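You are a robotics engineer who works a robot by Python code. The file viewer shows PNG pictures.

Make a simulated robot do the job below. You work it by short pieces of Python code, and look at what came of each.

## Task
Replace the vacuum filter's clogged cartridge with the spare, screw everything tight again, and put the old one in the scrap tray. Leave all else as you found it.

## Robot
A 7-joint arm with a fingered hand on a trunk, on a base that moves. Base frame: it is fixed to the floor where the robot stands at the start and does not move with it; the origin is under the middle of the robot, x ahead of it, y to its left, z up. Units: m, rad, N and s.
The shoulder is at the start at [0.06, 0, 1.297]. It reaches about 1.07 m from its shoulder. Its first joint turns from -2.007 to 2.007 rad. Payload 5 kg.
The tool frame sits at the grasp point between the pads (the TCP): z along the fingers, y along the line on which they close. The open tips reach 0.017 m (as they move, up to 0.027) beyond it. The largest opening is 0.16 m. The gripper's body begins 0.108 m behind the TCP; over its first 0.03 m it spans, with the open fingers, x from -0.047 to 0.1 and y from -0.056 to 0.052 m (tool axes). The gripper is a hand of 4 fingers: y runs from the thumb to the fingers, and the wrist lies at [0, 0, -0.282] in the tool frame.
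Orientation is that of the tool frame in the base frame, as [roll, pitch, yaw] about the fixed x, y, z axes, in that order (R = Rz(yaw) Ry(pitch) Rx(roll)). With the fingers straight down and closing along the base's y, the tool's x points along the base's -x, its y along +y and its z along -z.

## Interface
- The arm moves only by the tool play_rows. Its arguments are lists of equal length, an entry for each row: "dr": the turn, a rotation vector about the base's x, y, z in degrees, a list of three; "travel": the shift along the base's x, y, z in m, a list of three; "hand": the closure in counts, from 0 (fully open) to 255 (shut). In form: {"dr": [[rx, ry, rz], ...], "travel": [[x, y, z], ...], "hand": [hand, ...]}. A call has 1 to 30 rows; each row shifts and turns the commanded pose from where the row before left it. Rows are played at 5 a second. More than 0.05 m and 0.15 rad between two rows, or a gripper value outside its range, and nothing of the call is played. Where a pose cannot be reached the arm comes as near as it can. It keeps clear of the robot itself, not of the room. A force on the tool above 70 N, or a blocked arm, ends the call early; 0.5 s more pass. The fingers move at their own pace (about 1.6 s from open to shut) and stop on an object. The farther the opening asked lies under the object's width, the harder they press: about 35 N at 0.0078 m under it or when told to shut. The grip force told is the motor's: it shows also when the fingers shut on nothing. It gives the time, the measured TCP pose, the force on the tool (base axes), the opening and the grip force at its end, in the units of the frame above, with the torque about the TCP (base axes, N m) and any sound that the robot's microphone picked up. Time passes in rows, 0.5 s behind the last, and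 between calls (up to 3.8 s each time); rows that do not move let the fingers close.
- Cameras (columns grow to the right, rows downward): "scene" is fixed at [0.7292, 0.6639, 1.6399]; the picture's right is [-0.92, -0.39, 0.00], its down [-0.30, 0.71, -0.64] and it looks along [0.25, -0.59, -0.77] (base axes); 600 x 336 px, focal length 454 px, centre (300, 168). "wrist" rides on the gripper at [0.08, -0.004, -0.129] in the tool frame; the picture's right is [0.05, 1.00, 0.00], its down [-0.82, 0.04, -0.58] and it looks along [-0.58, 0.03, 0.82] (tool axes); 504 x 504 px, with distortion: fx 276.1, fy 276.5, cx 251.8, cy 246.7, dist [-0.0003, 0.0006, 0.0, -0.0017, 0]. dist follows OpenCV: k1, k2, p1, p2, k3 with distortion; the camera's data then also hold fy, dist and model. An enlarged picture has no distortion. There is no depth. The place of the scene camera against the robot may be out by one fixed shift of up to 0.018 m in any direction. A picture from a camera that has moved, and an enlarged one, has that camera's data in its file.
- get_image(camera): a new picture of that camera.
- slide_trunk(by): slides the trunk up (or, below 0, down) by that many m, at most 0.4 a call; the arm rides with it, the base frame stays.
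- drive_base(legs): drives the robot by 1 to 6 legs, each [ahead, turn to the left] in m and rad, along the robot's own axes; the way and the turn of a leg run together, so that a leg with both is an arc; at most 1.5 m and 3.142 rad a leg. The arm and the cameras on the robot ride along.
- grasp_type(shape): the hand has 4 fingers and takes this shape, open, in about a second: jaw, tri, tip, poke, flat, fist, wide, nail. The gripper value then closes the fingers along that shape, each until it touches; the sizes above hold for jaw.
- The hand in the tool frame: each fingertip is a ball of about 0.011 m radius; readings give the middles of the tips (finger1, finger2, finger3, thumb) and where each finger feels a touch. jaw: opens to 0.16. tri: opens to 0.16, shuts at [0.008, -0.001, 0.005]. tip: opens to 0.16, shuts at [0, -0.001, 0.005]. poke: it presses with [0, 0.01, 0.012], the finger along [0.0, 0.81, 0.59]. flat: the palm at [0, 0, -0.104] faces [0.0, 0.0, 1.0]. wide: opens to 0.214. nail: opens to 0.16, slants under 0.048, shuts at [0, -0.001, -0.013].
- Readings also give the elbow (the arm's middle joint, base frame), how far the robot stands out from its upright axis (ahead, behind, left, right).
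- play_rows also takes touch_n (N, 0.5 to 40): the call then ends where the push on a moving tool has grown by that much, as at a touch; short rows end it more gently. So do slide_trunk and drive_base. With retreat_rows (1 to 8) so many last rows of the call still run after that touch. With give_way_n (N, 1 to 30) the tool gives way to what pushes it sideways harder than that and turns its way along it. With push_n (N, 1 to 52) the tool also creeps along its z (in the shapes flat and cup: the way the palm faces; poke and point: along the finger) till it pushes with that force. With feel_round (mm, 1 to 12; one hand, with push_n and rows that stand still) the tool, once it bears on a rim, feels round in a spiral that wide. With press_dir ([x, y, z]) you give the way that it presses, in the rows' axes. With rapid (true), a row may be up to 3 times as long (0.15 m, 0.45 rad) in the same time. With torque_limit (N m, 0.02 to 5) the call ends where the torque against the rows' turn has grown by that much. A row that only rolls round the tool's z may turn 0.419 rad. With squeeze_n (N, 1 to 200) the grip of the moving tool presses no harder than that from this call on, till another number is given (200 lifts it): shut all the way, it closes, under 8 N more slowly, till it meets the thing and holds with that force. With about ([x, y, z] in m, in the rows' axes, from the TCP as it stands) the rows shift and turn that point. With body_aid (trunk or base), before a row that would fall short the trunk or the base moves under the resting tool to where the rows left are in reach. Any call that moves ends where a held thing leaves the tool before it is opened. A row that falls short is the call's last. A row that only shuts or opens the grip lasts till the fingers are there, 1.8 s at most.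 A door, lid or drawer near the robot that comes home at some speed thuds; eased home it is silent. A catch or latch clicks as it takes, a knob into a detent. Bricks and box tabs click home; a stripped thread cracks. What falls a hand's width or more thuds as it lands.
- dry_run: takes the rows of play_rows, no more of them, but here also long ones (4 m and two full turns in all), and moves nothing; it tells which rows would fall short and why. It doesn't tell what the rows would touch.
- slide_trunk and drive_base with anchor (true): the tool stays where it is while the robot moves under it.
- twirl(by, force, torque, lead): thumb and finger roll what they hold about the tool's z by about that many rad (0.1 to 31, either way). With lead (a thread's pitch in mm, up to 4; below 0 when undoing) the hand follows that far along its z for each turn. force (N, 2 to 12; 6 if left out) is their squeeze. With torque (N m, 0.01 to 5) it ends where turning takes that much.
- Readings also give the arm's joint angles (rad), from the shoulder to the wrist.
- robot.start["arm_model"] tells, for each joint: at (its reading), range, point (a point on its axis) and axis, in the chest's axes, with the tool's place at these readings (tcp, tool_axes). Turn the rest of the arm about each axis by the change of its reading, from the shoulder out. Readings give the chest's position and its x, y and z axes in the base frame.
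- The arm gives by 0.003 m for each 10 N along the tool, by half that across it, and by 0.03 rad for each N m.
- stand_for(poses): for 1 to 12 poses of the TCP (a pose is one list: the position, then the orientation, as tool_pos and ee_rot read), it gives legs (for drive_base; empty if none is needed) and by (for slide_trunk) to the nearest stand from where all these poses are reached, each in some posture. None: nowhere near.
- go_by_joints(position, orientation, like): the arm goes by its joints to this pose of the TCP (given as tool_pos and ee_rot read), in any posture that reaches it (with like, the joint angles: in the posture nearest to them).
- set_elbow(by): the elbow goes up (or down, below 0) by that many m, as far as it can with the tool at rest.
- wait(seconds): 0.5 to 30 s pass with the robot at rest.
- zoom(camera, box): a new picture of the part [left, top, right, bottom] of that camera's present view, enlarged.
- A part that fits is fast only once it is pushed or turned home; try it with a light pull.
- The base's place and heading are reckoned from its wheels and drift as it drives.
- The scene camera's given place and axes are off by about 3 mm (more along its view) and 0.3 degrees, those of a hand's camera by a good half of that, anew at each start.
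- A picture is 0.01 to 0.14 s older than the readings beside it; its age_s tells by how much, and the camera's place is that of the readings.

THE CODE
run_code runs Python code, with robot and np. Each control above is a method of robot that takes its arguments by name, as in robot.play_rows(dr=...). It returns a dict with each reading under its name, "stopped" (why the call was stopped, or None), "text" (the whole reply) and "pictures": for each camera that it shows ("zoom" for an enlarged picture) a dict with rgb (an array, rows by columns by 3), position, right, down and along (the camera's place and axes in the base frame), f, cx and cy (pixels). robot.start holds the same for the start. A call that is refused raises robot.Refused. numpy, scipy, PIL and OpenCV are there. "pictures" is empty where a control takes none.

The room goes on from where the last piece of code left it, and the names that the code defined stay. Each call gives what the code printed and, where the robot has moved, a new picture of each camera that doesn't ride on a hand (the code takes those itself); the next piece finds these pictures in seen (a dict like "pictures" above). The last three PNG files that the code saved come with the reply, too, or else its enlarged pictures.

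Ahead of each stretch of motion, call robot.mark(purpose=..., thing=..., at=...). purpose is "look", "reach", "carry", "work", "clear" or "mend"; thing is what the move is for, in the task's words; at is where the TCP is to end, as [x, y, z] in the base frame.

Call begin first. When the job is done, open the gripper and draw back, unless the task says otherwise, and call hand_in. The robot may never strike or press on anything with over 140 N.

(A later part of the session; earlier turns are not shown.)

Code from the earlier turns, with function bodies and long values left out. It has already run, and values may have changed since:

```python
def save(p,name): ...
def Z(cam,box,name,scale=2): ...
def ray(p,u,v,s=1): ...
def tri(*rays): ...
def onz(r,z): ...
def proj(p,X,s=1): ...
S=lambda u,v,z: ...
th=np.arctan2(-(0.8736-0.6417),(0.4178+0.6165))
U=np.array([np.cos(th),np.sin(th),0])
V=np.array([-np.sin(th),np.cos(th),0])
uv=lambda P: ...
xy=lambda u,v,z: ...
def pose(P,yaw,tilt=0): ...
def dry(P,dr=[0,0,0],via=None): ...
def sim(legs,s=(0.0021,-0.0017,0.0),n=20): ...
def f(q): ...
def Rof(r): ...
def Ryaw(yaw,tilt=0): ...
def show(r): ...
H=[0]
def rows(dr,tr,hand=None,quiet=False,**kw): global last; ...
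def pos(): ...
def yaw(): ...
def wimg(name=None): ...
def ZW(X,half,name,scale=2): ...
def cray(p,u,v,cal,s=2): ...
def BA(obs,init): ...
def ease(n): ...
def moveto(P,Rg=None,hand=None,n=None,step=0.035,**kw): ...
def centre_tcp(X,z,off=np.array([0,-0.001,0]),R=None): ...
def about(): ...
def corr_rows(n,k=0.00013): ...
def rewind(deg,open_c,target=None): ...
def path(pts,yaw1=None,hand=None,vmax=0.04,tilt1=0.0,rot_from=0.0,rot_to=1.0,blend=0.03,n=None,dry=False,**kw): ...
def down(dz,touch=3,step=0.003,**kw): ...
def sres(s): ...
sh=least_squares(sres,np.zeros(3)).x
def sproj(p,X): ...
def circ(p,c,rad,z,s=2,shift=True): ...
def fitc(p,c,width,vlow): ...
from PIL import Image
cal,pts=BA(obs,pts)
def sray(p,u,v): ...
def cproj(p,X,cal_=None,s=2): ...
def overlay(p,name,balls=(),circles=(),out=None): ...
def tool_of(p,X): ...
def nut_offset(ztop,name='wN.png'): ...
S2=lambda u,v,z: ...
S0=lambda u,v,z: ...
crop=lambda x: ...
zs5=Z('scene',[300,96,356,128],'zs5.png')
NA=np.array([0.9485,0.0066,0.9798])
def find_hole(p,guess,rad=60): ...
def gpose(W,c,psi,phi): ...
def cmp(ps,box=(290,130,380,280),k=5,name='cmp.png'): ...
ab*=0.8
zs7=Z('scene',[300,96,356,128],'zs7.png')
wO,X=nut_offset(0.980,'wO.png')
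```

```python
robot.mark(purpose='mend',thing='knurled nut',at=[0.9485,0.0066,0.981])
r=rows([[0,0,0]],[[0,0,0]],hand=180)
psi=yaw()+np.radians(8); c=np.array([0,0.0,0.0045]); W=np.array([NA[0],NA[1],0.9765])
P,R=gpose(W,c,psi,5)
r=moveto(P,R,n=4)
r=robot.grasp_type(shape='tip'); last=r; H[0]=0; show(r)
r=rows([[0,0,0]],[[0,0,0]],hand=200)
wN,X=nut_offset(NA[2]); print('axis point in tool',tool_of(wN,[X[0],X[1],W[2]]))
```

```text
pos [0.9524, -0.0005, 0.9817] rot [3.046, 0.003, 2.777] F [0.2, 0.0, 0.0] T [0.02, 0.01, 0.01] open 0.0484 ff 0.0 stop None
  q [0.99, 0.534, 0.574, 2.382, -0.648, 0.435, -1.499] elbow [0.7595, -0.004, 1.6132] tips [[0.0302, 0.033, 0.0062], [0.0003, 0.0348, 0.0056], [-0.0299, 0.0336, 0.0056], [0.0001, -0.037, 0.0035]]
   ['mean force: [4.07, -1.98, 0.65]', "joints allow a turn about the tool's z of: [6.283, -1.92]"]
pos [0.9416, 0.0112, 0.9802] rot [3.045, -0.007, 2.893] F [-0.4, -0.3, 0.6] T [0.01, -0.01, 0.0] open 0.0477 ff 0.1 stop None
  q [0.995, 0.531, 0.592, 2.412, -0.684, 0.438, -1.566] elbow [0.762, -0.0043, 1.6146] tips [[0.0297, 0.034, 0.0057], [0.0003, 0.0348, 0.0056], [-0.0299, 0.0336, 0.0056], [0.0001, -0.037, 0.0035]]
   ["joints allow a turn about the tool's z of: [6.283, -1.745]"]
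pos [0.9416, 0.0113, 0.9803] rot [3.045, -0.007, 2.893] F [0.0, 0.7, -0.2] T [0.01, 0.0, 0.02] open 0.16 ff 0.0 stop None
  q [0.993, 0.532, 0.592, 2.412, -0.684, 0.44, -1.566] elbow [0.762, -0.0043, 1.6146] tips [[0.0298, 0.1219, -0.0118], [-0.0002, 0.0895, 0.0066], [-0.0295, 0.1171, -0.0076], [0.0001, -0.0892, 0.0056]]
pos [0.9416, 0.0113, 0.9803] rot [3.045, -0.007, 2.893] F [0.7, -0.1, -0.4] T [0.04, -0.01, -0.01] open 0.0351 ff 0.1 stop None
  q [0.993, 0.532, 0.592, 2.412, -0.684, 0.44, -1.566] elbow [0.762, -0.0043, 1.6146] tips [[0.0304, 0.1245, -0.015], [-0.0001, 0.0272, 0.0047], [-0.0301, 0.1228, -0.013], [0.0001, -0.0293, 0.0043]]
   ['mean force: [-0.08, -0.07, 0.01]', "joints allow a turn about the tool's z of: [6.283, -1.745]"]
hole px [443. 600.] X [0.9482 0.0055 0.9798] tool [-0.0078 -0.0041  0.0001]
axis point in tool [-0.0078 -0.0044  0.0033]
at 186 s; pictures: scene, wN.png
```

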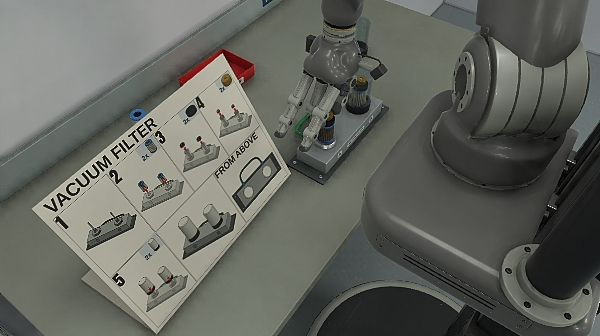

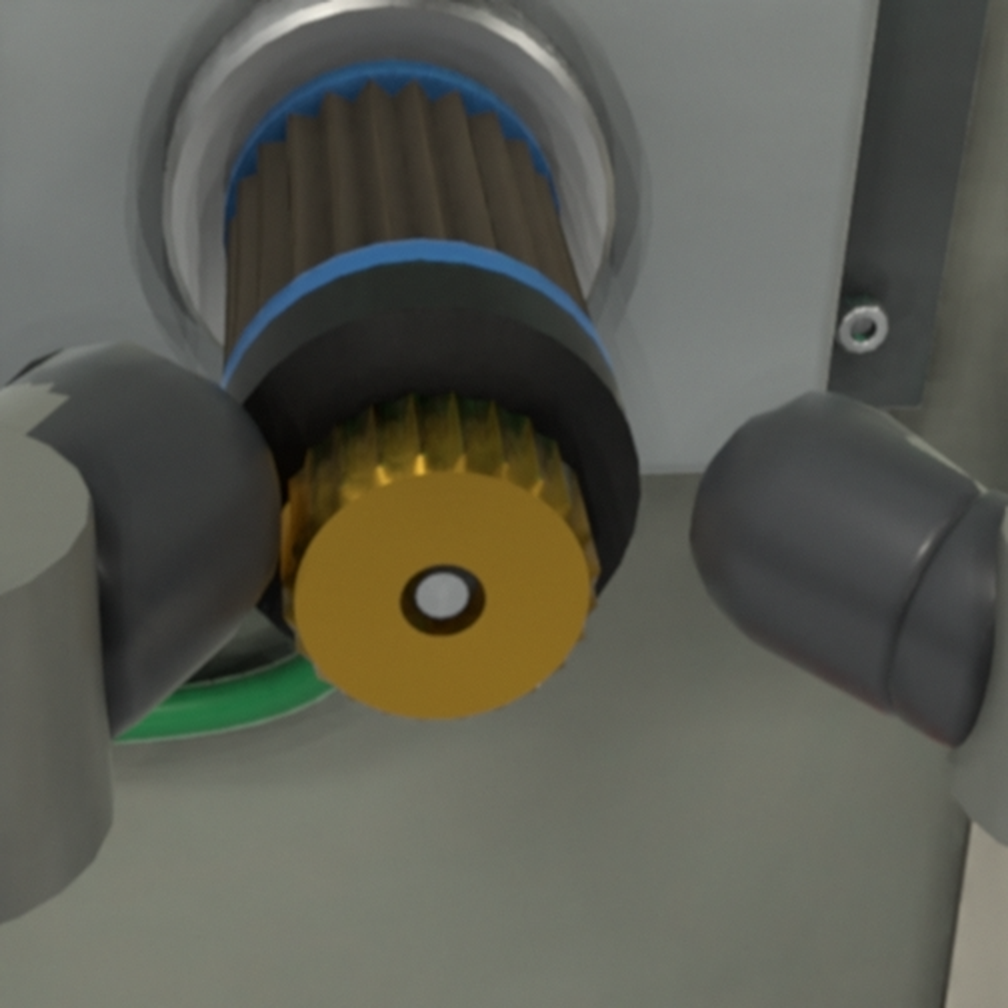

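```python
R=Rof(last); d=R.apply(tool_of(wN,[X[0],X[1],W[2]])-np.array([-0.0005,0.0,0.0045])); print(d)
r=rows([[0,0,0]]*3,[d*0.4,d*0.45,d*0.15])
wN,X=nut_offset(NA[2]); print('axis point in tool',tool_of(wN,[X[0],X[1],W[2]]))
```

```text
[ 0.006  -0.0061  0.0007]
pos [0.949, 0.0057, 0.9808] rot [3.045, -0.007, 2.895] F [0.3, 0.1, 0.0] T [0.0, 0.02, -0.02] open 0.0345 ff 0.1 stop None
  q [0.995, 0.543, 0.595, 2.386, -0.684, 0.461, -1.58] elbow [0.7598, -0.0066, 1.6094] tips [[0.0295, 0.1246, -0.015], [-0.0001, 0.0278, 0.0055], [-0.0295, 0.125, -0.015], [0.0005, -0.0301, 0.0039]]
   ["joints allow a turn about the tool's z of: [6.283, -1.745]"]
hole px [515. 489.] X [0.9476 0.0071 0.9798] tool [0.0017 0.0009 0.0011]
axis point in tool [0.0017 0.0006 0.0044]
at 187 s; pictures: scene, wN.png
```

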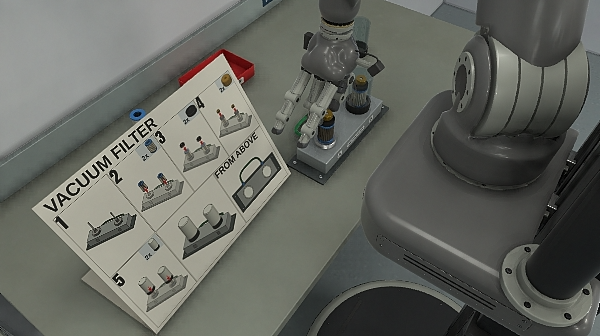

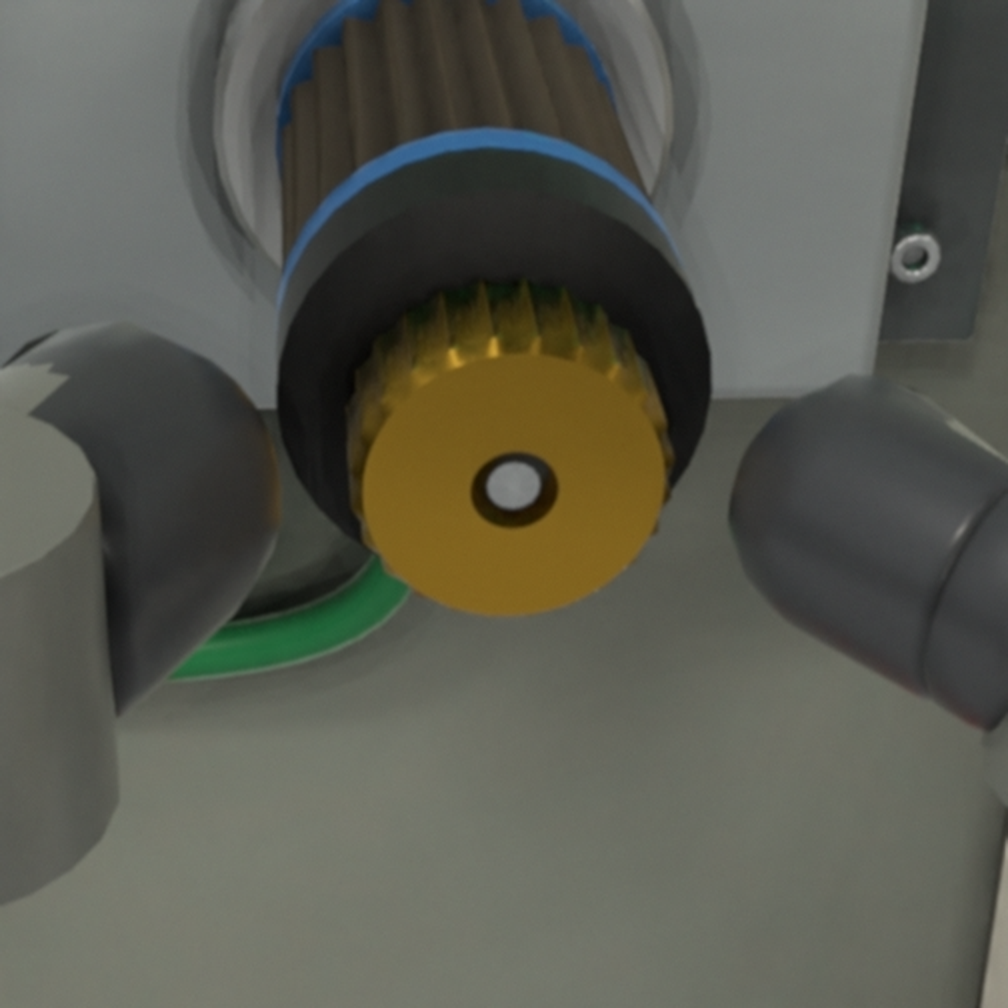

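```python
R=Rof(last); d=R.apply([0.0017,0.0003,0]); d[2]=-0.0003
r=rows([[0,0,0]]*2,[d,[0,0,0]])
wN,X=nut_offset(NA[2]); a=tool_of(wN,[X[0],X[1],W[2]]); print('axis point in tool',a)
if abs(a[0])<0.0012:
    r=rows([[0,0,0]]*4,[[0,0,0]]*4,hand=255,squeeze_n=200)
    wN,X=nut_offset(NA[2]); a=tool_of(wN,[X[0],X[1],W[2]]); print('axis point in tool',a)
```

```text
pos [0.9473, 0.0061, 0.9788] rot [3.045, -0.007, 2.893] F [-0.5, -0.8, 0.4] T [-0.01, 0.0, 0.02] open 0.0345 ff 0.1 stop None
  q [0.997, 0.541, 0.595, 2.389, -0.684, 0.457, -1.58] elbow [0.7598, -0.0066, 1.6094] tips [[0.0295, 0.1246, -0.015], [-0.0001, 0.0278, 0.0055], [-0.0295, 0.125, -0.015], [0.0005, -0.0301, 0.0039]]
   ["joints allow a turn about the tool's z of: [6.283, -1.745]"]
hole px [505. 531.] X [0.9479 0.0063 0.9798] tool [-0.0006  0.0004 -0.001 ]
axis point in tool [-0.0006  0.0001  0.0023]
pos [0.9472, 0.0043, 0.9795] rot [3.046, -0.007, 2.899] F [3.0, -0.9, 0.3] T [-0.01, -0.03, -0.09] open 0.0204 ff 35.0 stop None
  q [0.995, 0.543, 0.593, 2.389, -0.688, 0.454, -1.58] elbow [0.7598, -0.0066, 1.6094] tips [[0.0304, 0.0958, 0.0039], [0.0009, 0.0203, 0.0055], [-0.0302, 0.0968, 0.0034], [0.0, -0.0212, 0.0024]]
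   ['mean force: [1.57, -0.7, -0.04]', 'touch: [-, [0.0024, 0.0134, 0.0048], -, [0.0009, -0.0133, 0.0042]]', "joints allow a turn about the tool's z of: [6.283, -1.745]"]
hole px [541. 536.] X [0.9491 0.0071 0.9798] tool [-0.0012  0.0032 -0.    ]
axis point in tool [-0.0012  0.0028  0.0033]
at 190 s; pictures: scene, wN.png
```

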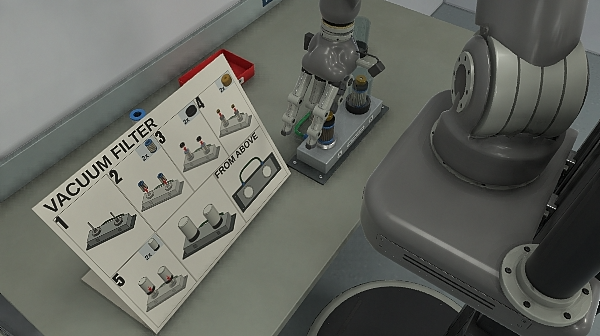

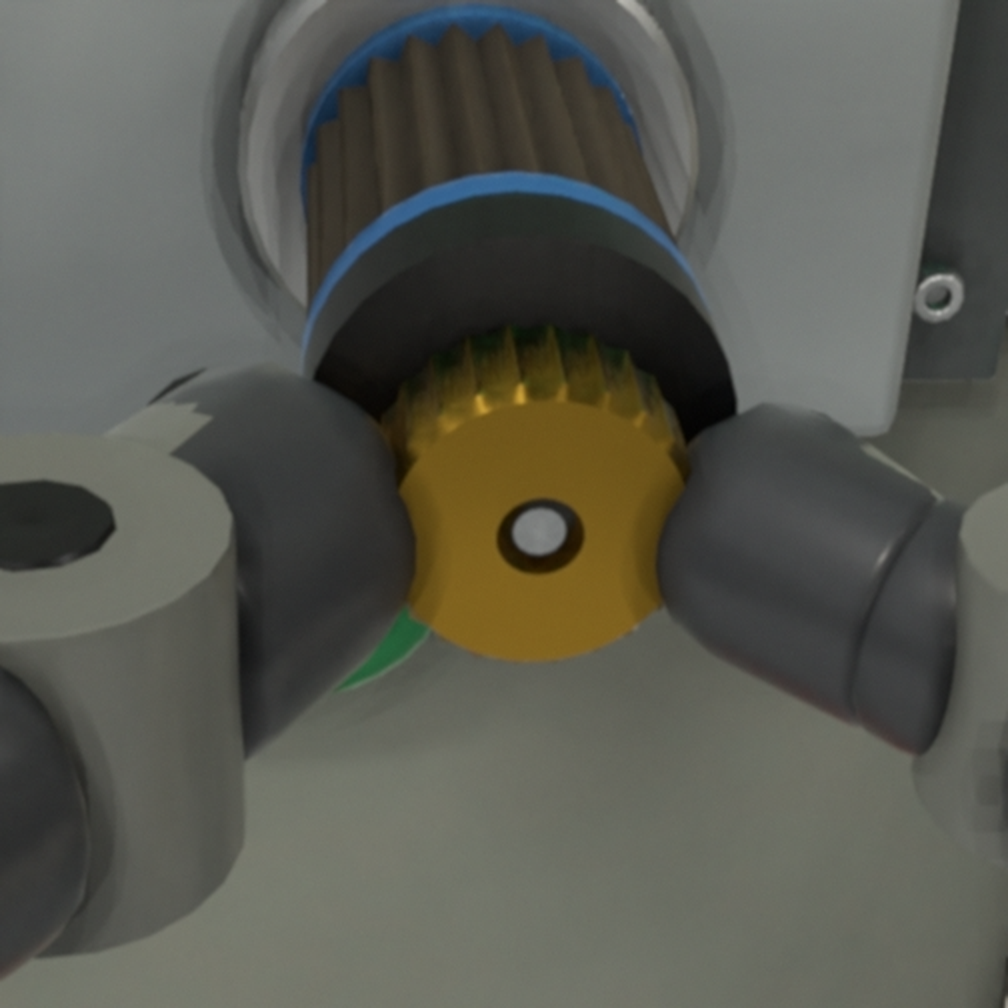

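```python
robot.mark(purpose='work',thing='unscrew the knurled nut',at=[0.9487,0.007,0.98])
ab=X-pos(); ab[2]=0; ab*=0.5; print(ab)
r=rows([[0,0,a] for a in [4,8,8,8,4]],[[-0.0005,0,0]]+[[0,0,0]]*4,about=[float(x) for x in ab],torque_limit=0.8)
zs7=Z('scene',[300,96,356,128],'zs7.png')
wO,X=nut_offset(0.980,'wO.png')
cmp([zs5,zs7],box=(220,130,380,280),k=5)
```

```text
[0.001  0.0014 0.    ]
pos [0.9467, 0.0067, 0.9812] rot [3.05, -0.011, -2.842] F [0.4, 0.5, -2.6] T [0.0, 0.01, -0.52] open 0.0203 ff 35.0 stop None
  q [1.045, 0.586, 0.686, 2.361, -0.848, 0.574, -2.011] elbow [0.7565, -0.024, 1.6036] tips [[0.0299, 0.0951, 0.0046], [0.0009, 0.0203, 0.0055], [-0.0296, 0.0949, 0.0052], [0.0001, -0.0201, 0.0029]]
   ['touch: [-, [0.0016, 0.0125, 0.0049], -, [-0.0017, -0.0121, 0.0036]]', "joints allow a turn about the tool's z of: [6.283, -1.222]"]
hole px [490. 534.] X [0.9492 0.0068 0.98  ] tool [-0.0025 -0.0008  0.0011]
at 192 s; pictures: scene, zs7.png, wO.png, cmp.png
```

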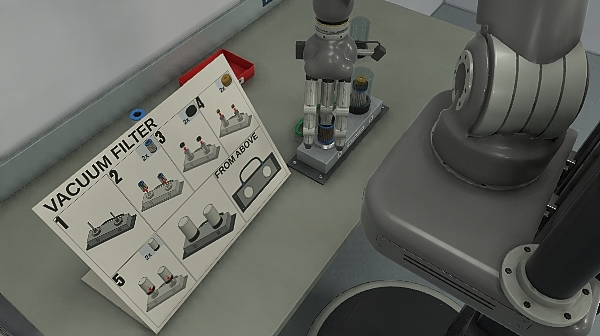

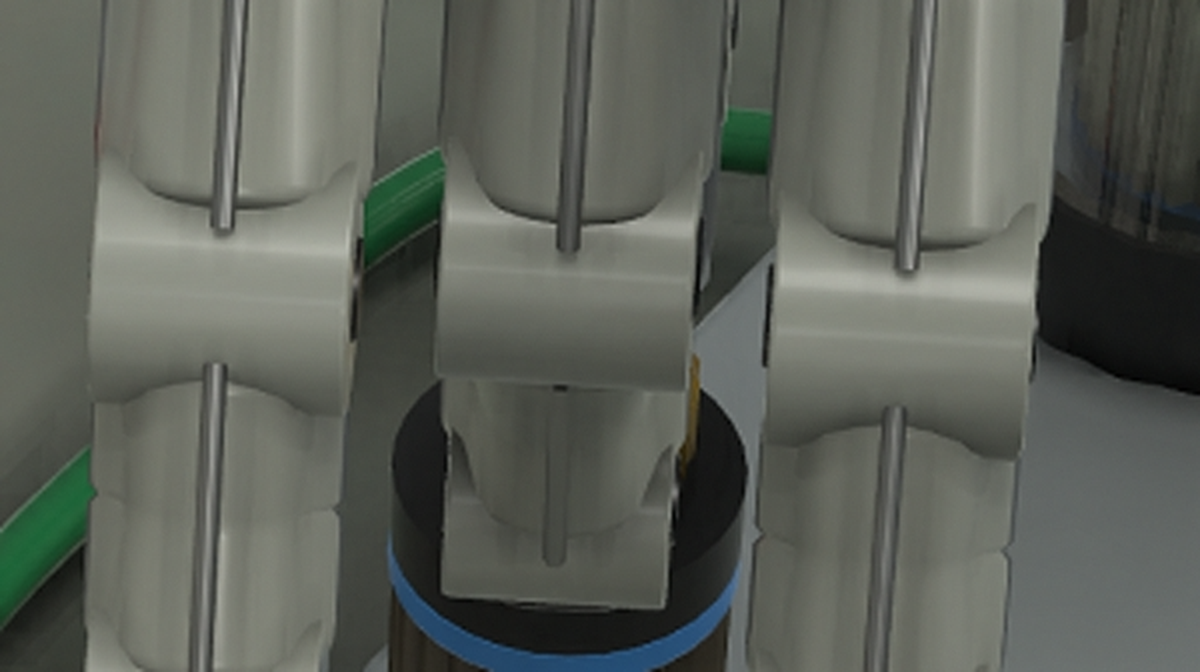

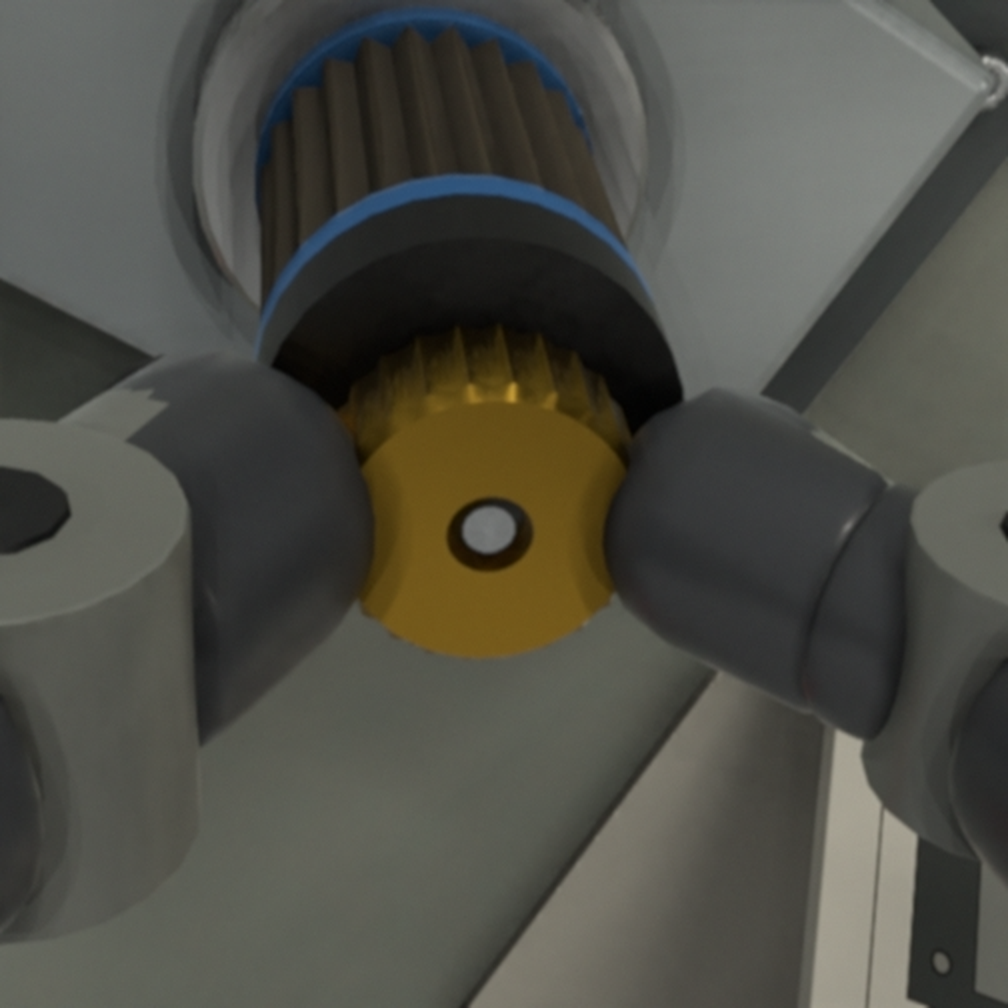

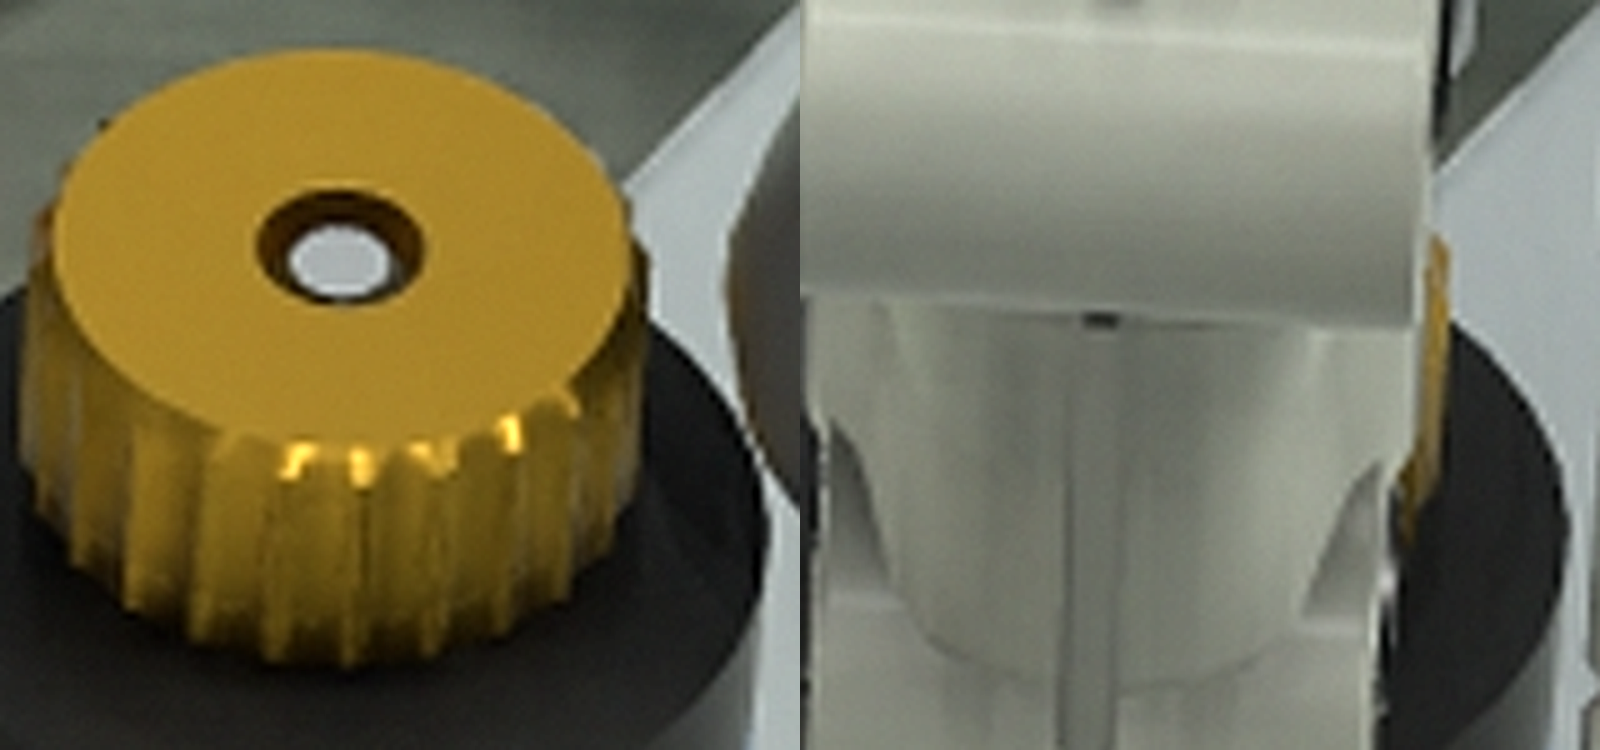

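```python
wP=wO
r=rows([[0,0,a] for a in [4,7,7,4.5]],[[0,0,0]]*4,torque_limit=0.5)
zs7=Z('scene',[300,96,356,128],'zs7.png')
wO,X=nut_offset(0.980,'wO.png')
cmp([zs5,zs7],box=(220,130,380,280),k=5)
```

```text
pos [0.9472, 0.007, 0.981] rot [3.048, -0.011, -2.434] F [0.7, 1.2, -0.3] T [-0.01, -0.05, -0.07] open 0.0202 ff 35.1 stop None
  q [1.059, 0.614, 0.735, 2.349, -0.96, 0.644, -2.327] elbow [0.7571, -0.0325, 1.5942] tips [[0.0299, 0.0951, 0.0046], [0.0009, 0.0203, 0.0055], [-0.0296, 0.0949, 0.0052], [0.0001, -0.0201, 0.0029]]
   ['touch: [-, [0.001, 0.0133, 0.0049], -, [-0.0007, -0.0111, 0.0034]]', "joints allow a turn about the tool's z of: [6.283, -0.873]"]
hole px [483. 522.] X [0.9489 0.0069 0.98  ] tool [-0.0012 -0.0012  0.0009]
at 193 s; pictures: scene, zs7.png, wO.png, cmp.png
```

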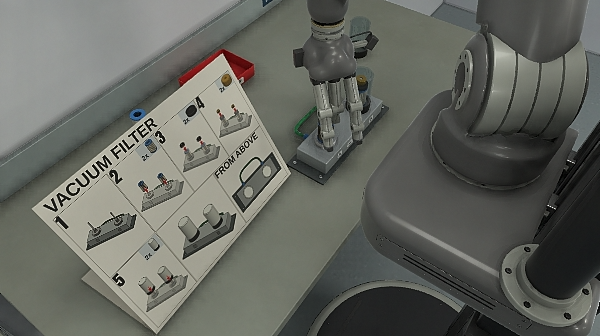

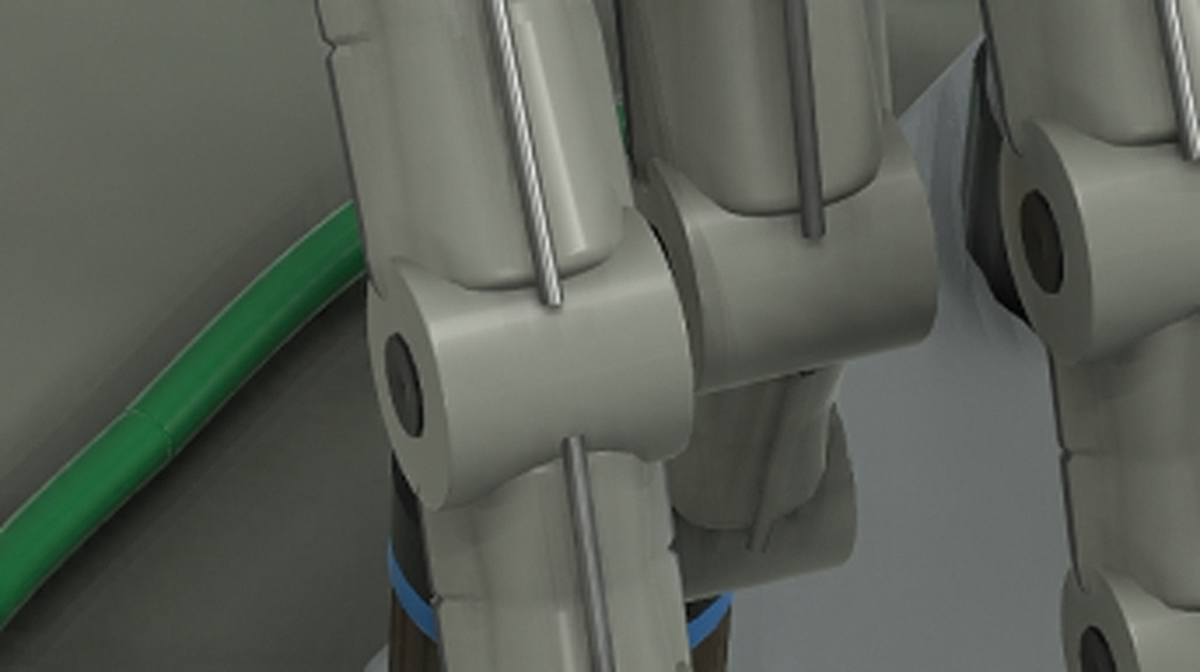

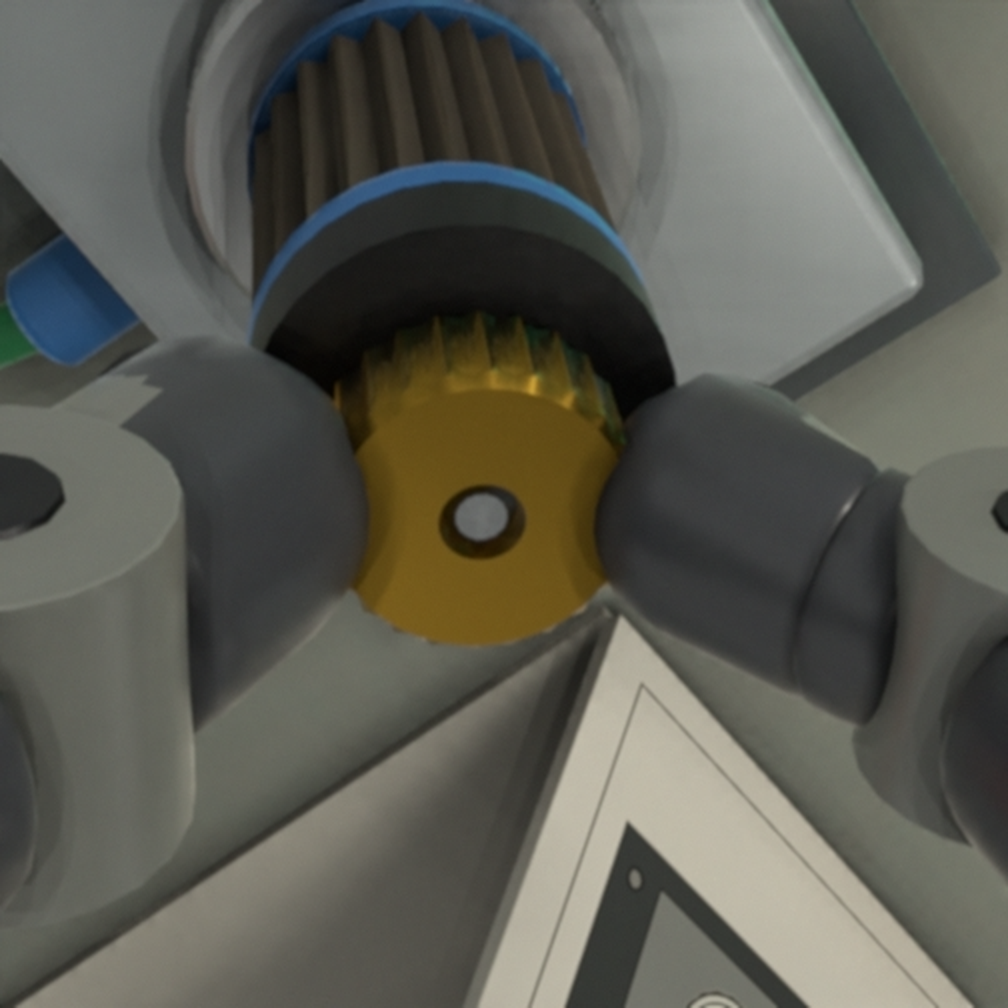

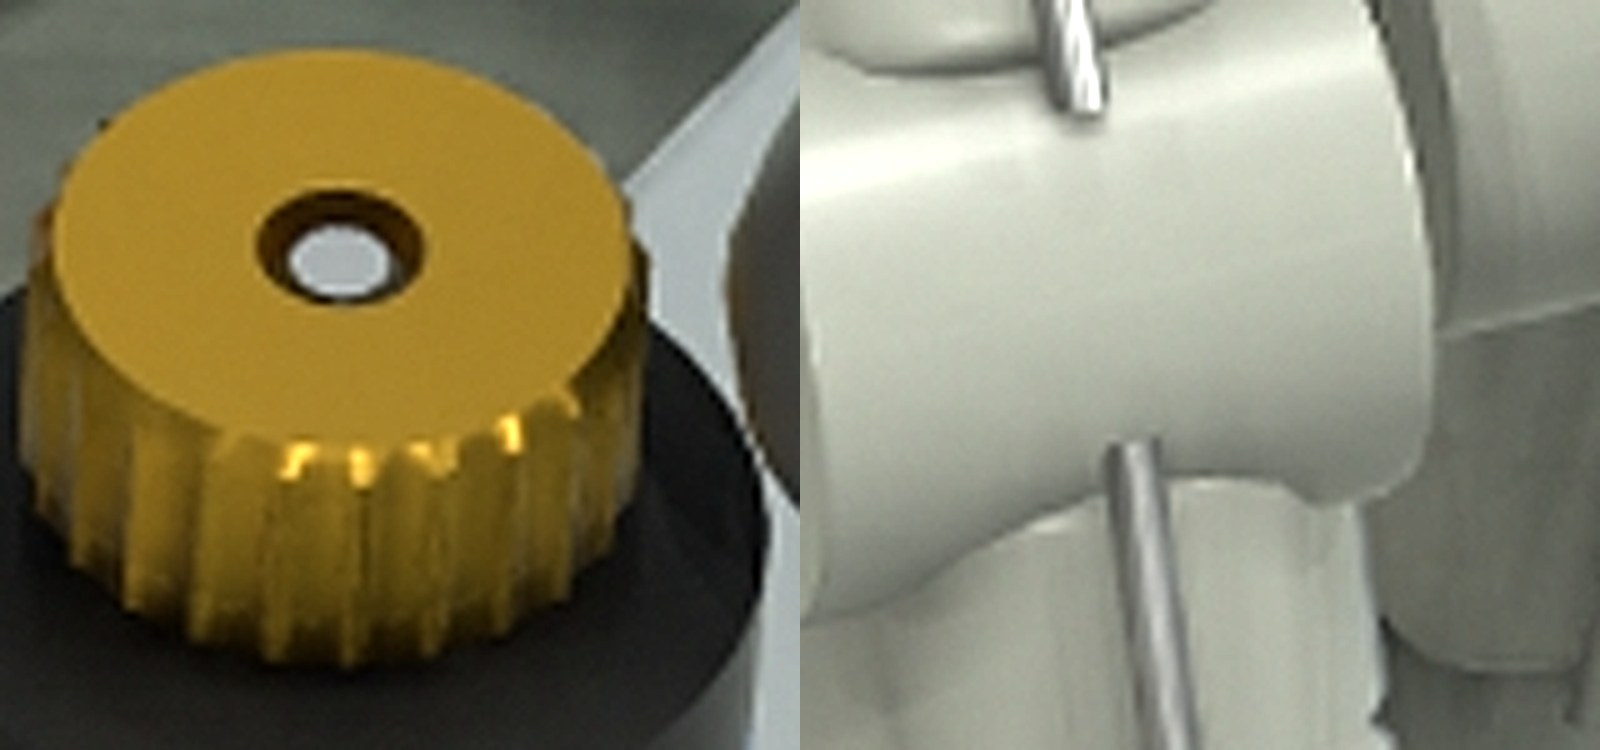

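```python
def bearing():  # direction of the tool's y (idle fingers) in the table's axes, degrees
    y=Rof(last).apply([0,1,0]); return np.degrees(np.arctan2(y@V,y@U))%360
def psi_of(b): return th+np.radians(b-90)
print(bearing())
n=6
r=rows([[0,0,a] for a in [4,8,8,8,8,4]],[[0,0,0]]*n)
nutturn=22+40; print(bearing())
r=rows([[0,0,0]],[[0,0,0]],hand=200,squeeze_n=12)
CT=np.array([-0.0018,0.0,0.0])   # where the pinch line lies in the camera-calibrated tool frame
B0=68
R1=Ryaw(psi_of(B0)); P1=np.array([NA[0],NA[1],0.9805])-R1.apply(CT)
dy=np.radians(B0-bearing())
r=path([P1],dy)
print(bearing())
wN,X=nut_offset(0.980); zs7=Z('scene',[300,96,356,128],'zs7.png')
```

```text
143.12018628003597
pos [0.9478, 0.0057, 0.9803] rot [3.051, -0.008, -1.728] F [0.9, 4.7, -0.5] T [0.0, -0.01, -0.04] open 0.0202 ff 35.4 stop None
  q [1.072, 0.641, 0.799, 2.358, -1.133, 0.714, -2.875] elbow [0.7606, -0.0373, 1.5904] tips [[0.0299, 0.0951, 0.0046], [0.0009, 0.0203, 0.0055], [-0.0296, 0.0949, 0.0052], [0.0001, -0.0201, 0.0029]]
   ['touch: [-, [0.0007, 0.0128, 0.0048], -, [-0.0016, -0.0116, 0.0043]]', "joints allow a turn about the tool's z of: [6.283, -0.175]"]
183.5885272122559
pos [0.9477, 0.0073, 0.9788] rot [3.05, -0.01, -1.735] F [-0.4, -0.5, 0.5] T [0.01, -0.02, -0.03] open 0.0336 ff 0.1 stop None
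  q [1.066, 0.642, 0.796, 2.358, -1.133, 0.712, -2.864] elbow [0.7581, -0.0391, 1.5892] tips [[0.0302, 0.1253, -0.0148], [-0.0001, 0.0268, 0.0062], [-0.0295, 0.123, -0.0118], [0.0, -0.0308, 0.0034]]
   ['mean force: [0.16, 0.34, 0.12]', "joints allow a turn about the tool's z of: [6.283, -0.175]"]
pos [0.9468, 0.0052, 0.9822] rot [3.14, -0.001, 2.539] F [-0.3, 0.2, -0.4] T [-0.02, -0.04, 0.0] open 0.0336 ff 0.0 stop None
  q [0.75, 0.469, 0.398, 2.423, -0.654, 0.382, -1.138] elbow [0.7891, 0.0365, 1.6253] tips [[0.0302, 0.1253, -0.0148], [-0.0001, 0.0268, 0.0062], [-0.0295, 0.123, -0.0118], [0.0, -0.0308, 0.0034]]
   ["joints allow a turn about the tool's z of: [6.109, -2.269]"]
68.11116527642308
hole px [528. 505.] X [0.9484 0.0073 0.98  ] tool [-0.0001  0.0026  0.0022]
at 201 s; pictures: scene, wN.png, zs7.png
```

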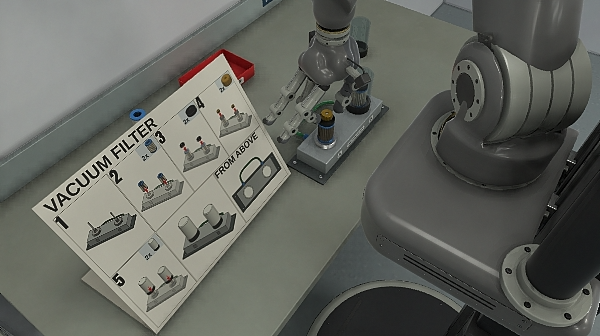

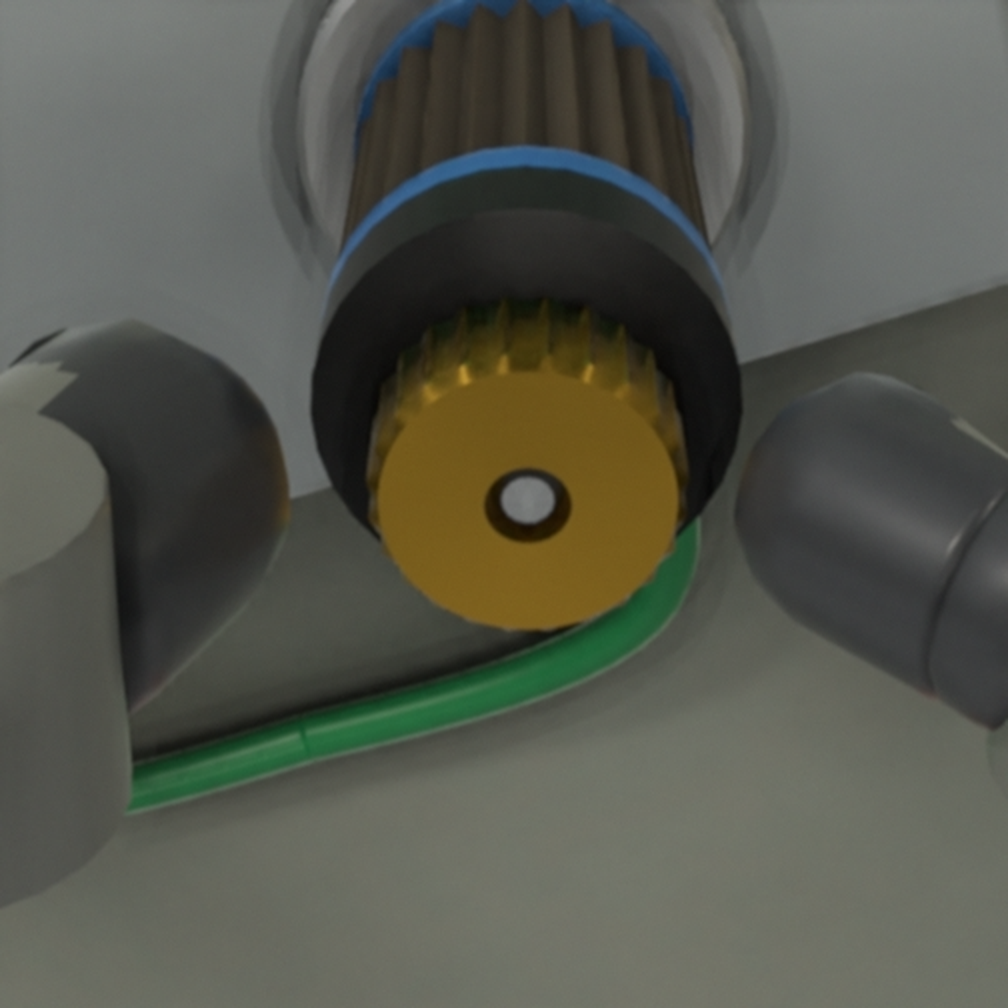

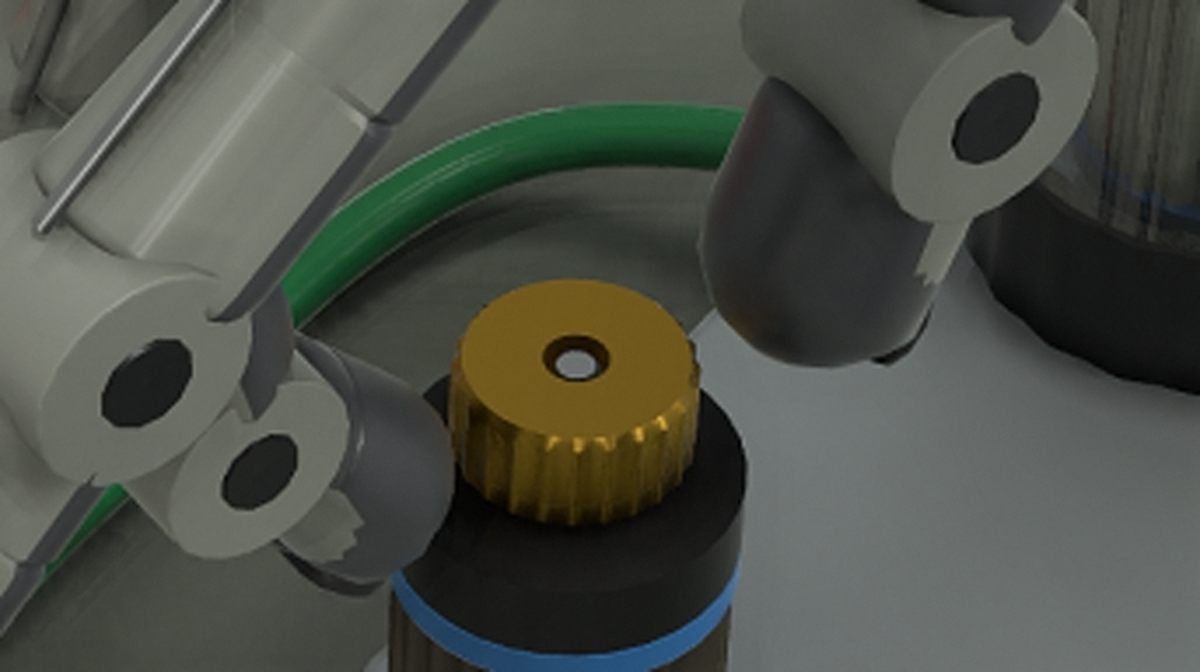

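```python
def nut_rise(name='zs7.png'):
    p=Z('scene',[300,96,356,128],name)
    return p,top_of(p)
def top_of(p):
    a=np.asarray(p['rgb']).astype(float)[:,278:300]; br=(a[...,0]-a[...,2]).mean(1)
    thr=0.5*br[:200].max(); i=np.argmax(br>thr); return i-(br[i]-thr)/(br[i]-br[i-1])
T0=top_of(zs5); c0=proj(zs5,NA-sh); c1=proj(zs5,NA-sh+[0,0,0.001]); PXMM=c0[1]-c1[1]; print(T0,PXMM,(T0-top_of(zs7))/PXMM)
def recentre(rise,grip_below=0.0,close=True,sq=12,name='wN.png'):
    zt_=NA[2]+rise
    p=ZW(pos()+[0,0,-0.004],70,name); c=find_hole(p,cproj(p,[NA[0],NA[1],zt_]),rad=80)
    X=onz(cray(p,*c,cal),zt_); a=tool_of(p,X)
    d=Rof(last).apply(a-CT); d[2]=(zt_+0.0008-grip_below)-pos()[2]
    for k in range(3):
        if abs(d[k])<0.0006: d[k]=0
    print('  nut in tool',a,'corr',d)
    d*=0.8
    if np.any(d): return rows([[0,0,0]]*3,[d,[0,0,0],[0,0,0]],hand=[H[0],255,255],squeeze_n=sq,quiet=True)
    return rows([[0,0,0]]*2,[[0,0,0]]*2,hand=255,squeeze_n=sq,quiet=True)
def roll(deg,open_c=None,**kw):
    n=int(np.ceil(abs(deg)/23.0))+1
    w=np.ones(n); w[0]=.5; w[-1]=.5; w/=w.sum()
    z=-Rof(last).apply([0,0,1])
    z=np.array([0,0,1.0])
    pre=[] if open_c is None else [[0,0,0]]
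    return rows(pre+[z*deg*k for k in w],[[0,0,0]]*(n+len(pre)),hand=open_c,quiet=True,**kw)
def brief(tag,r): print(tag,'pos',r['tool_pos'],'F',r['contact_force'],'Tz',r['torque'][2],'open',r['opening'],'ff',r['finger_force'],'bear %.0f'%bearing(),r['stopped'] or '')
def undo_stroke():
    global nutturn
    p,t=nut_rise(); rise=(T0-t)/PXMM/1000; print('turned',nutturn,'rise mm %.2f'%(rise*1000))
    r=recentre(rise,grip_below=min(max(rise-0.0005,0),0.0025)); brief('  grip',r); z0=pos()[2]
    r=roll(120,push_n=2.0,press_dir=[0,0,1]); brief('  turn',r); nutturn+=120
    if pos()[2]-z0>0.004 or r['stopped']: return True
    r=roll(B0-bearing(),open_c=203); brief('  back',r)
    return False
for i in range(2):
    if undo_stroke(): break
p,t=nut_rise(); print('rise',(T0-t)/PXMM)
```

```text
139.68587662337663 3.6902241278013435 0.08797097222148803
turned 62 rise mm 0.09
  nut in tool [-0.0002  0.0026  0.0023] corr [ 0.      0.003  -0.0015]
  grip pos [0.9486, 0.0072, 0.9809] F [-0.3, -0.9, 1.0] Tz 0.0 open 0.0188 ff 12.1 bear 68 
  turn pos [0.9459, 0.0073, 0.9798] F [-1.5, -0.2, -1.9] Tz -0.07 open 0.0195 ff 12.0 bear 188 
  back pos [0.9487, 0.0073, 0.9821] F [0.4, -0.1, 0.3] Tz 0.02 open 0.032 ff 0.0 bear 67 
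turned 182 rise mm 0.45
  nut in tool [ 0.0001 -0.001   0.0018] corr [-0.0021  0.     -0.0011]
  grip pos [0.9457, 0.0071, 0.98] F [0.0, 0.1, -0.1] Tz 0.04 open 0.021 ff 11.4 bear 68 
  turn pos [0.9463, 0.0056, 0.9816] F [1.7, -3.7, -1.0] Tz -0.01 open 0.0197 ff 12.1 bear 188 
  back pos [0.9458, 0.0087, 0.9828] F [-0.5, -0.4, -0.2] Tz 0.02 open 0.0314 ff 0.0 bear 67 
rise 0.7455453178967956
at 215 s; pictures: scene, wN.png, zs7.png
```

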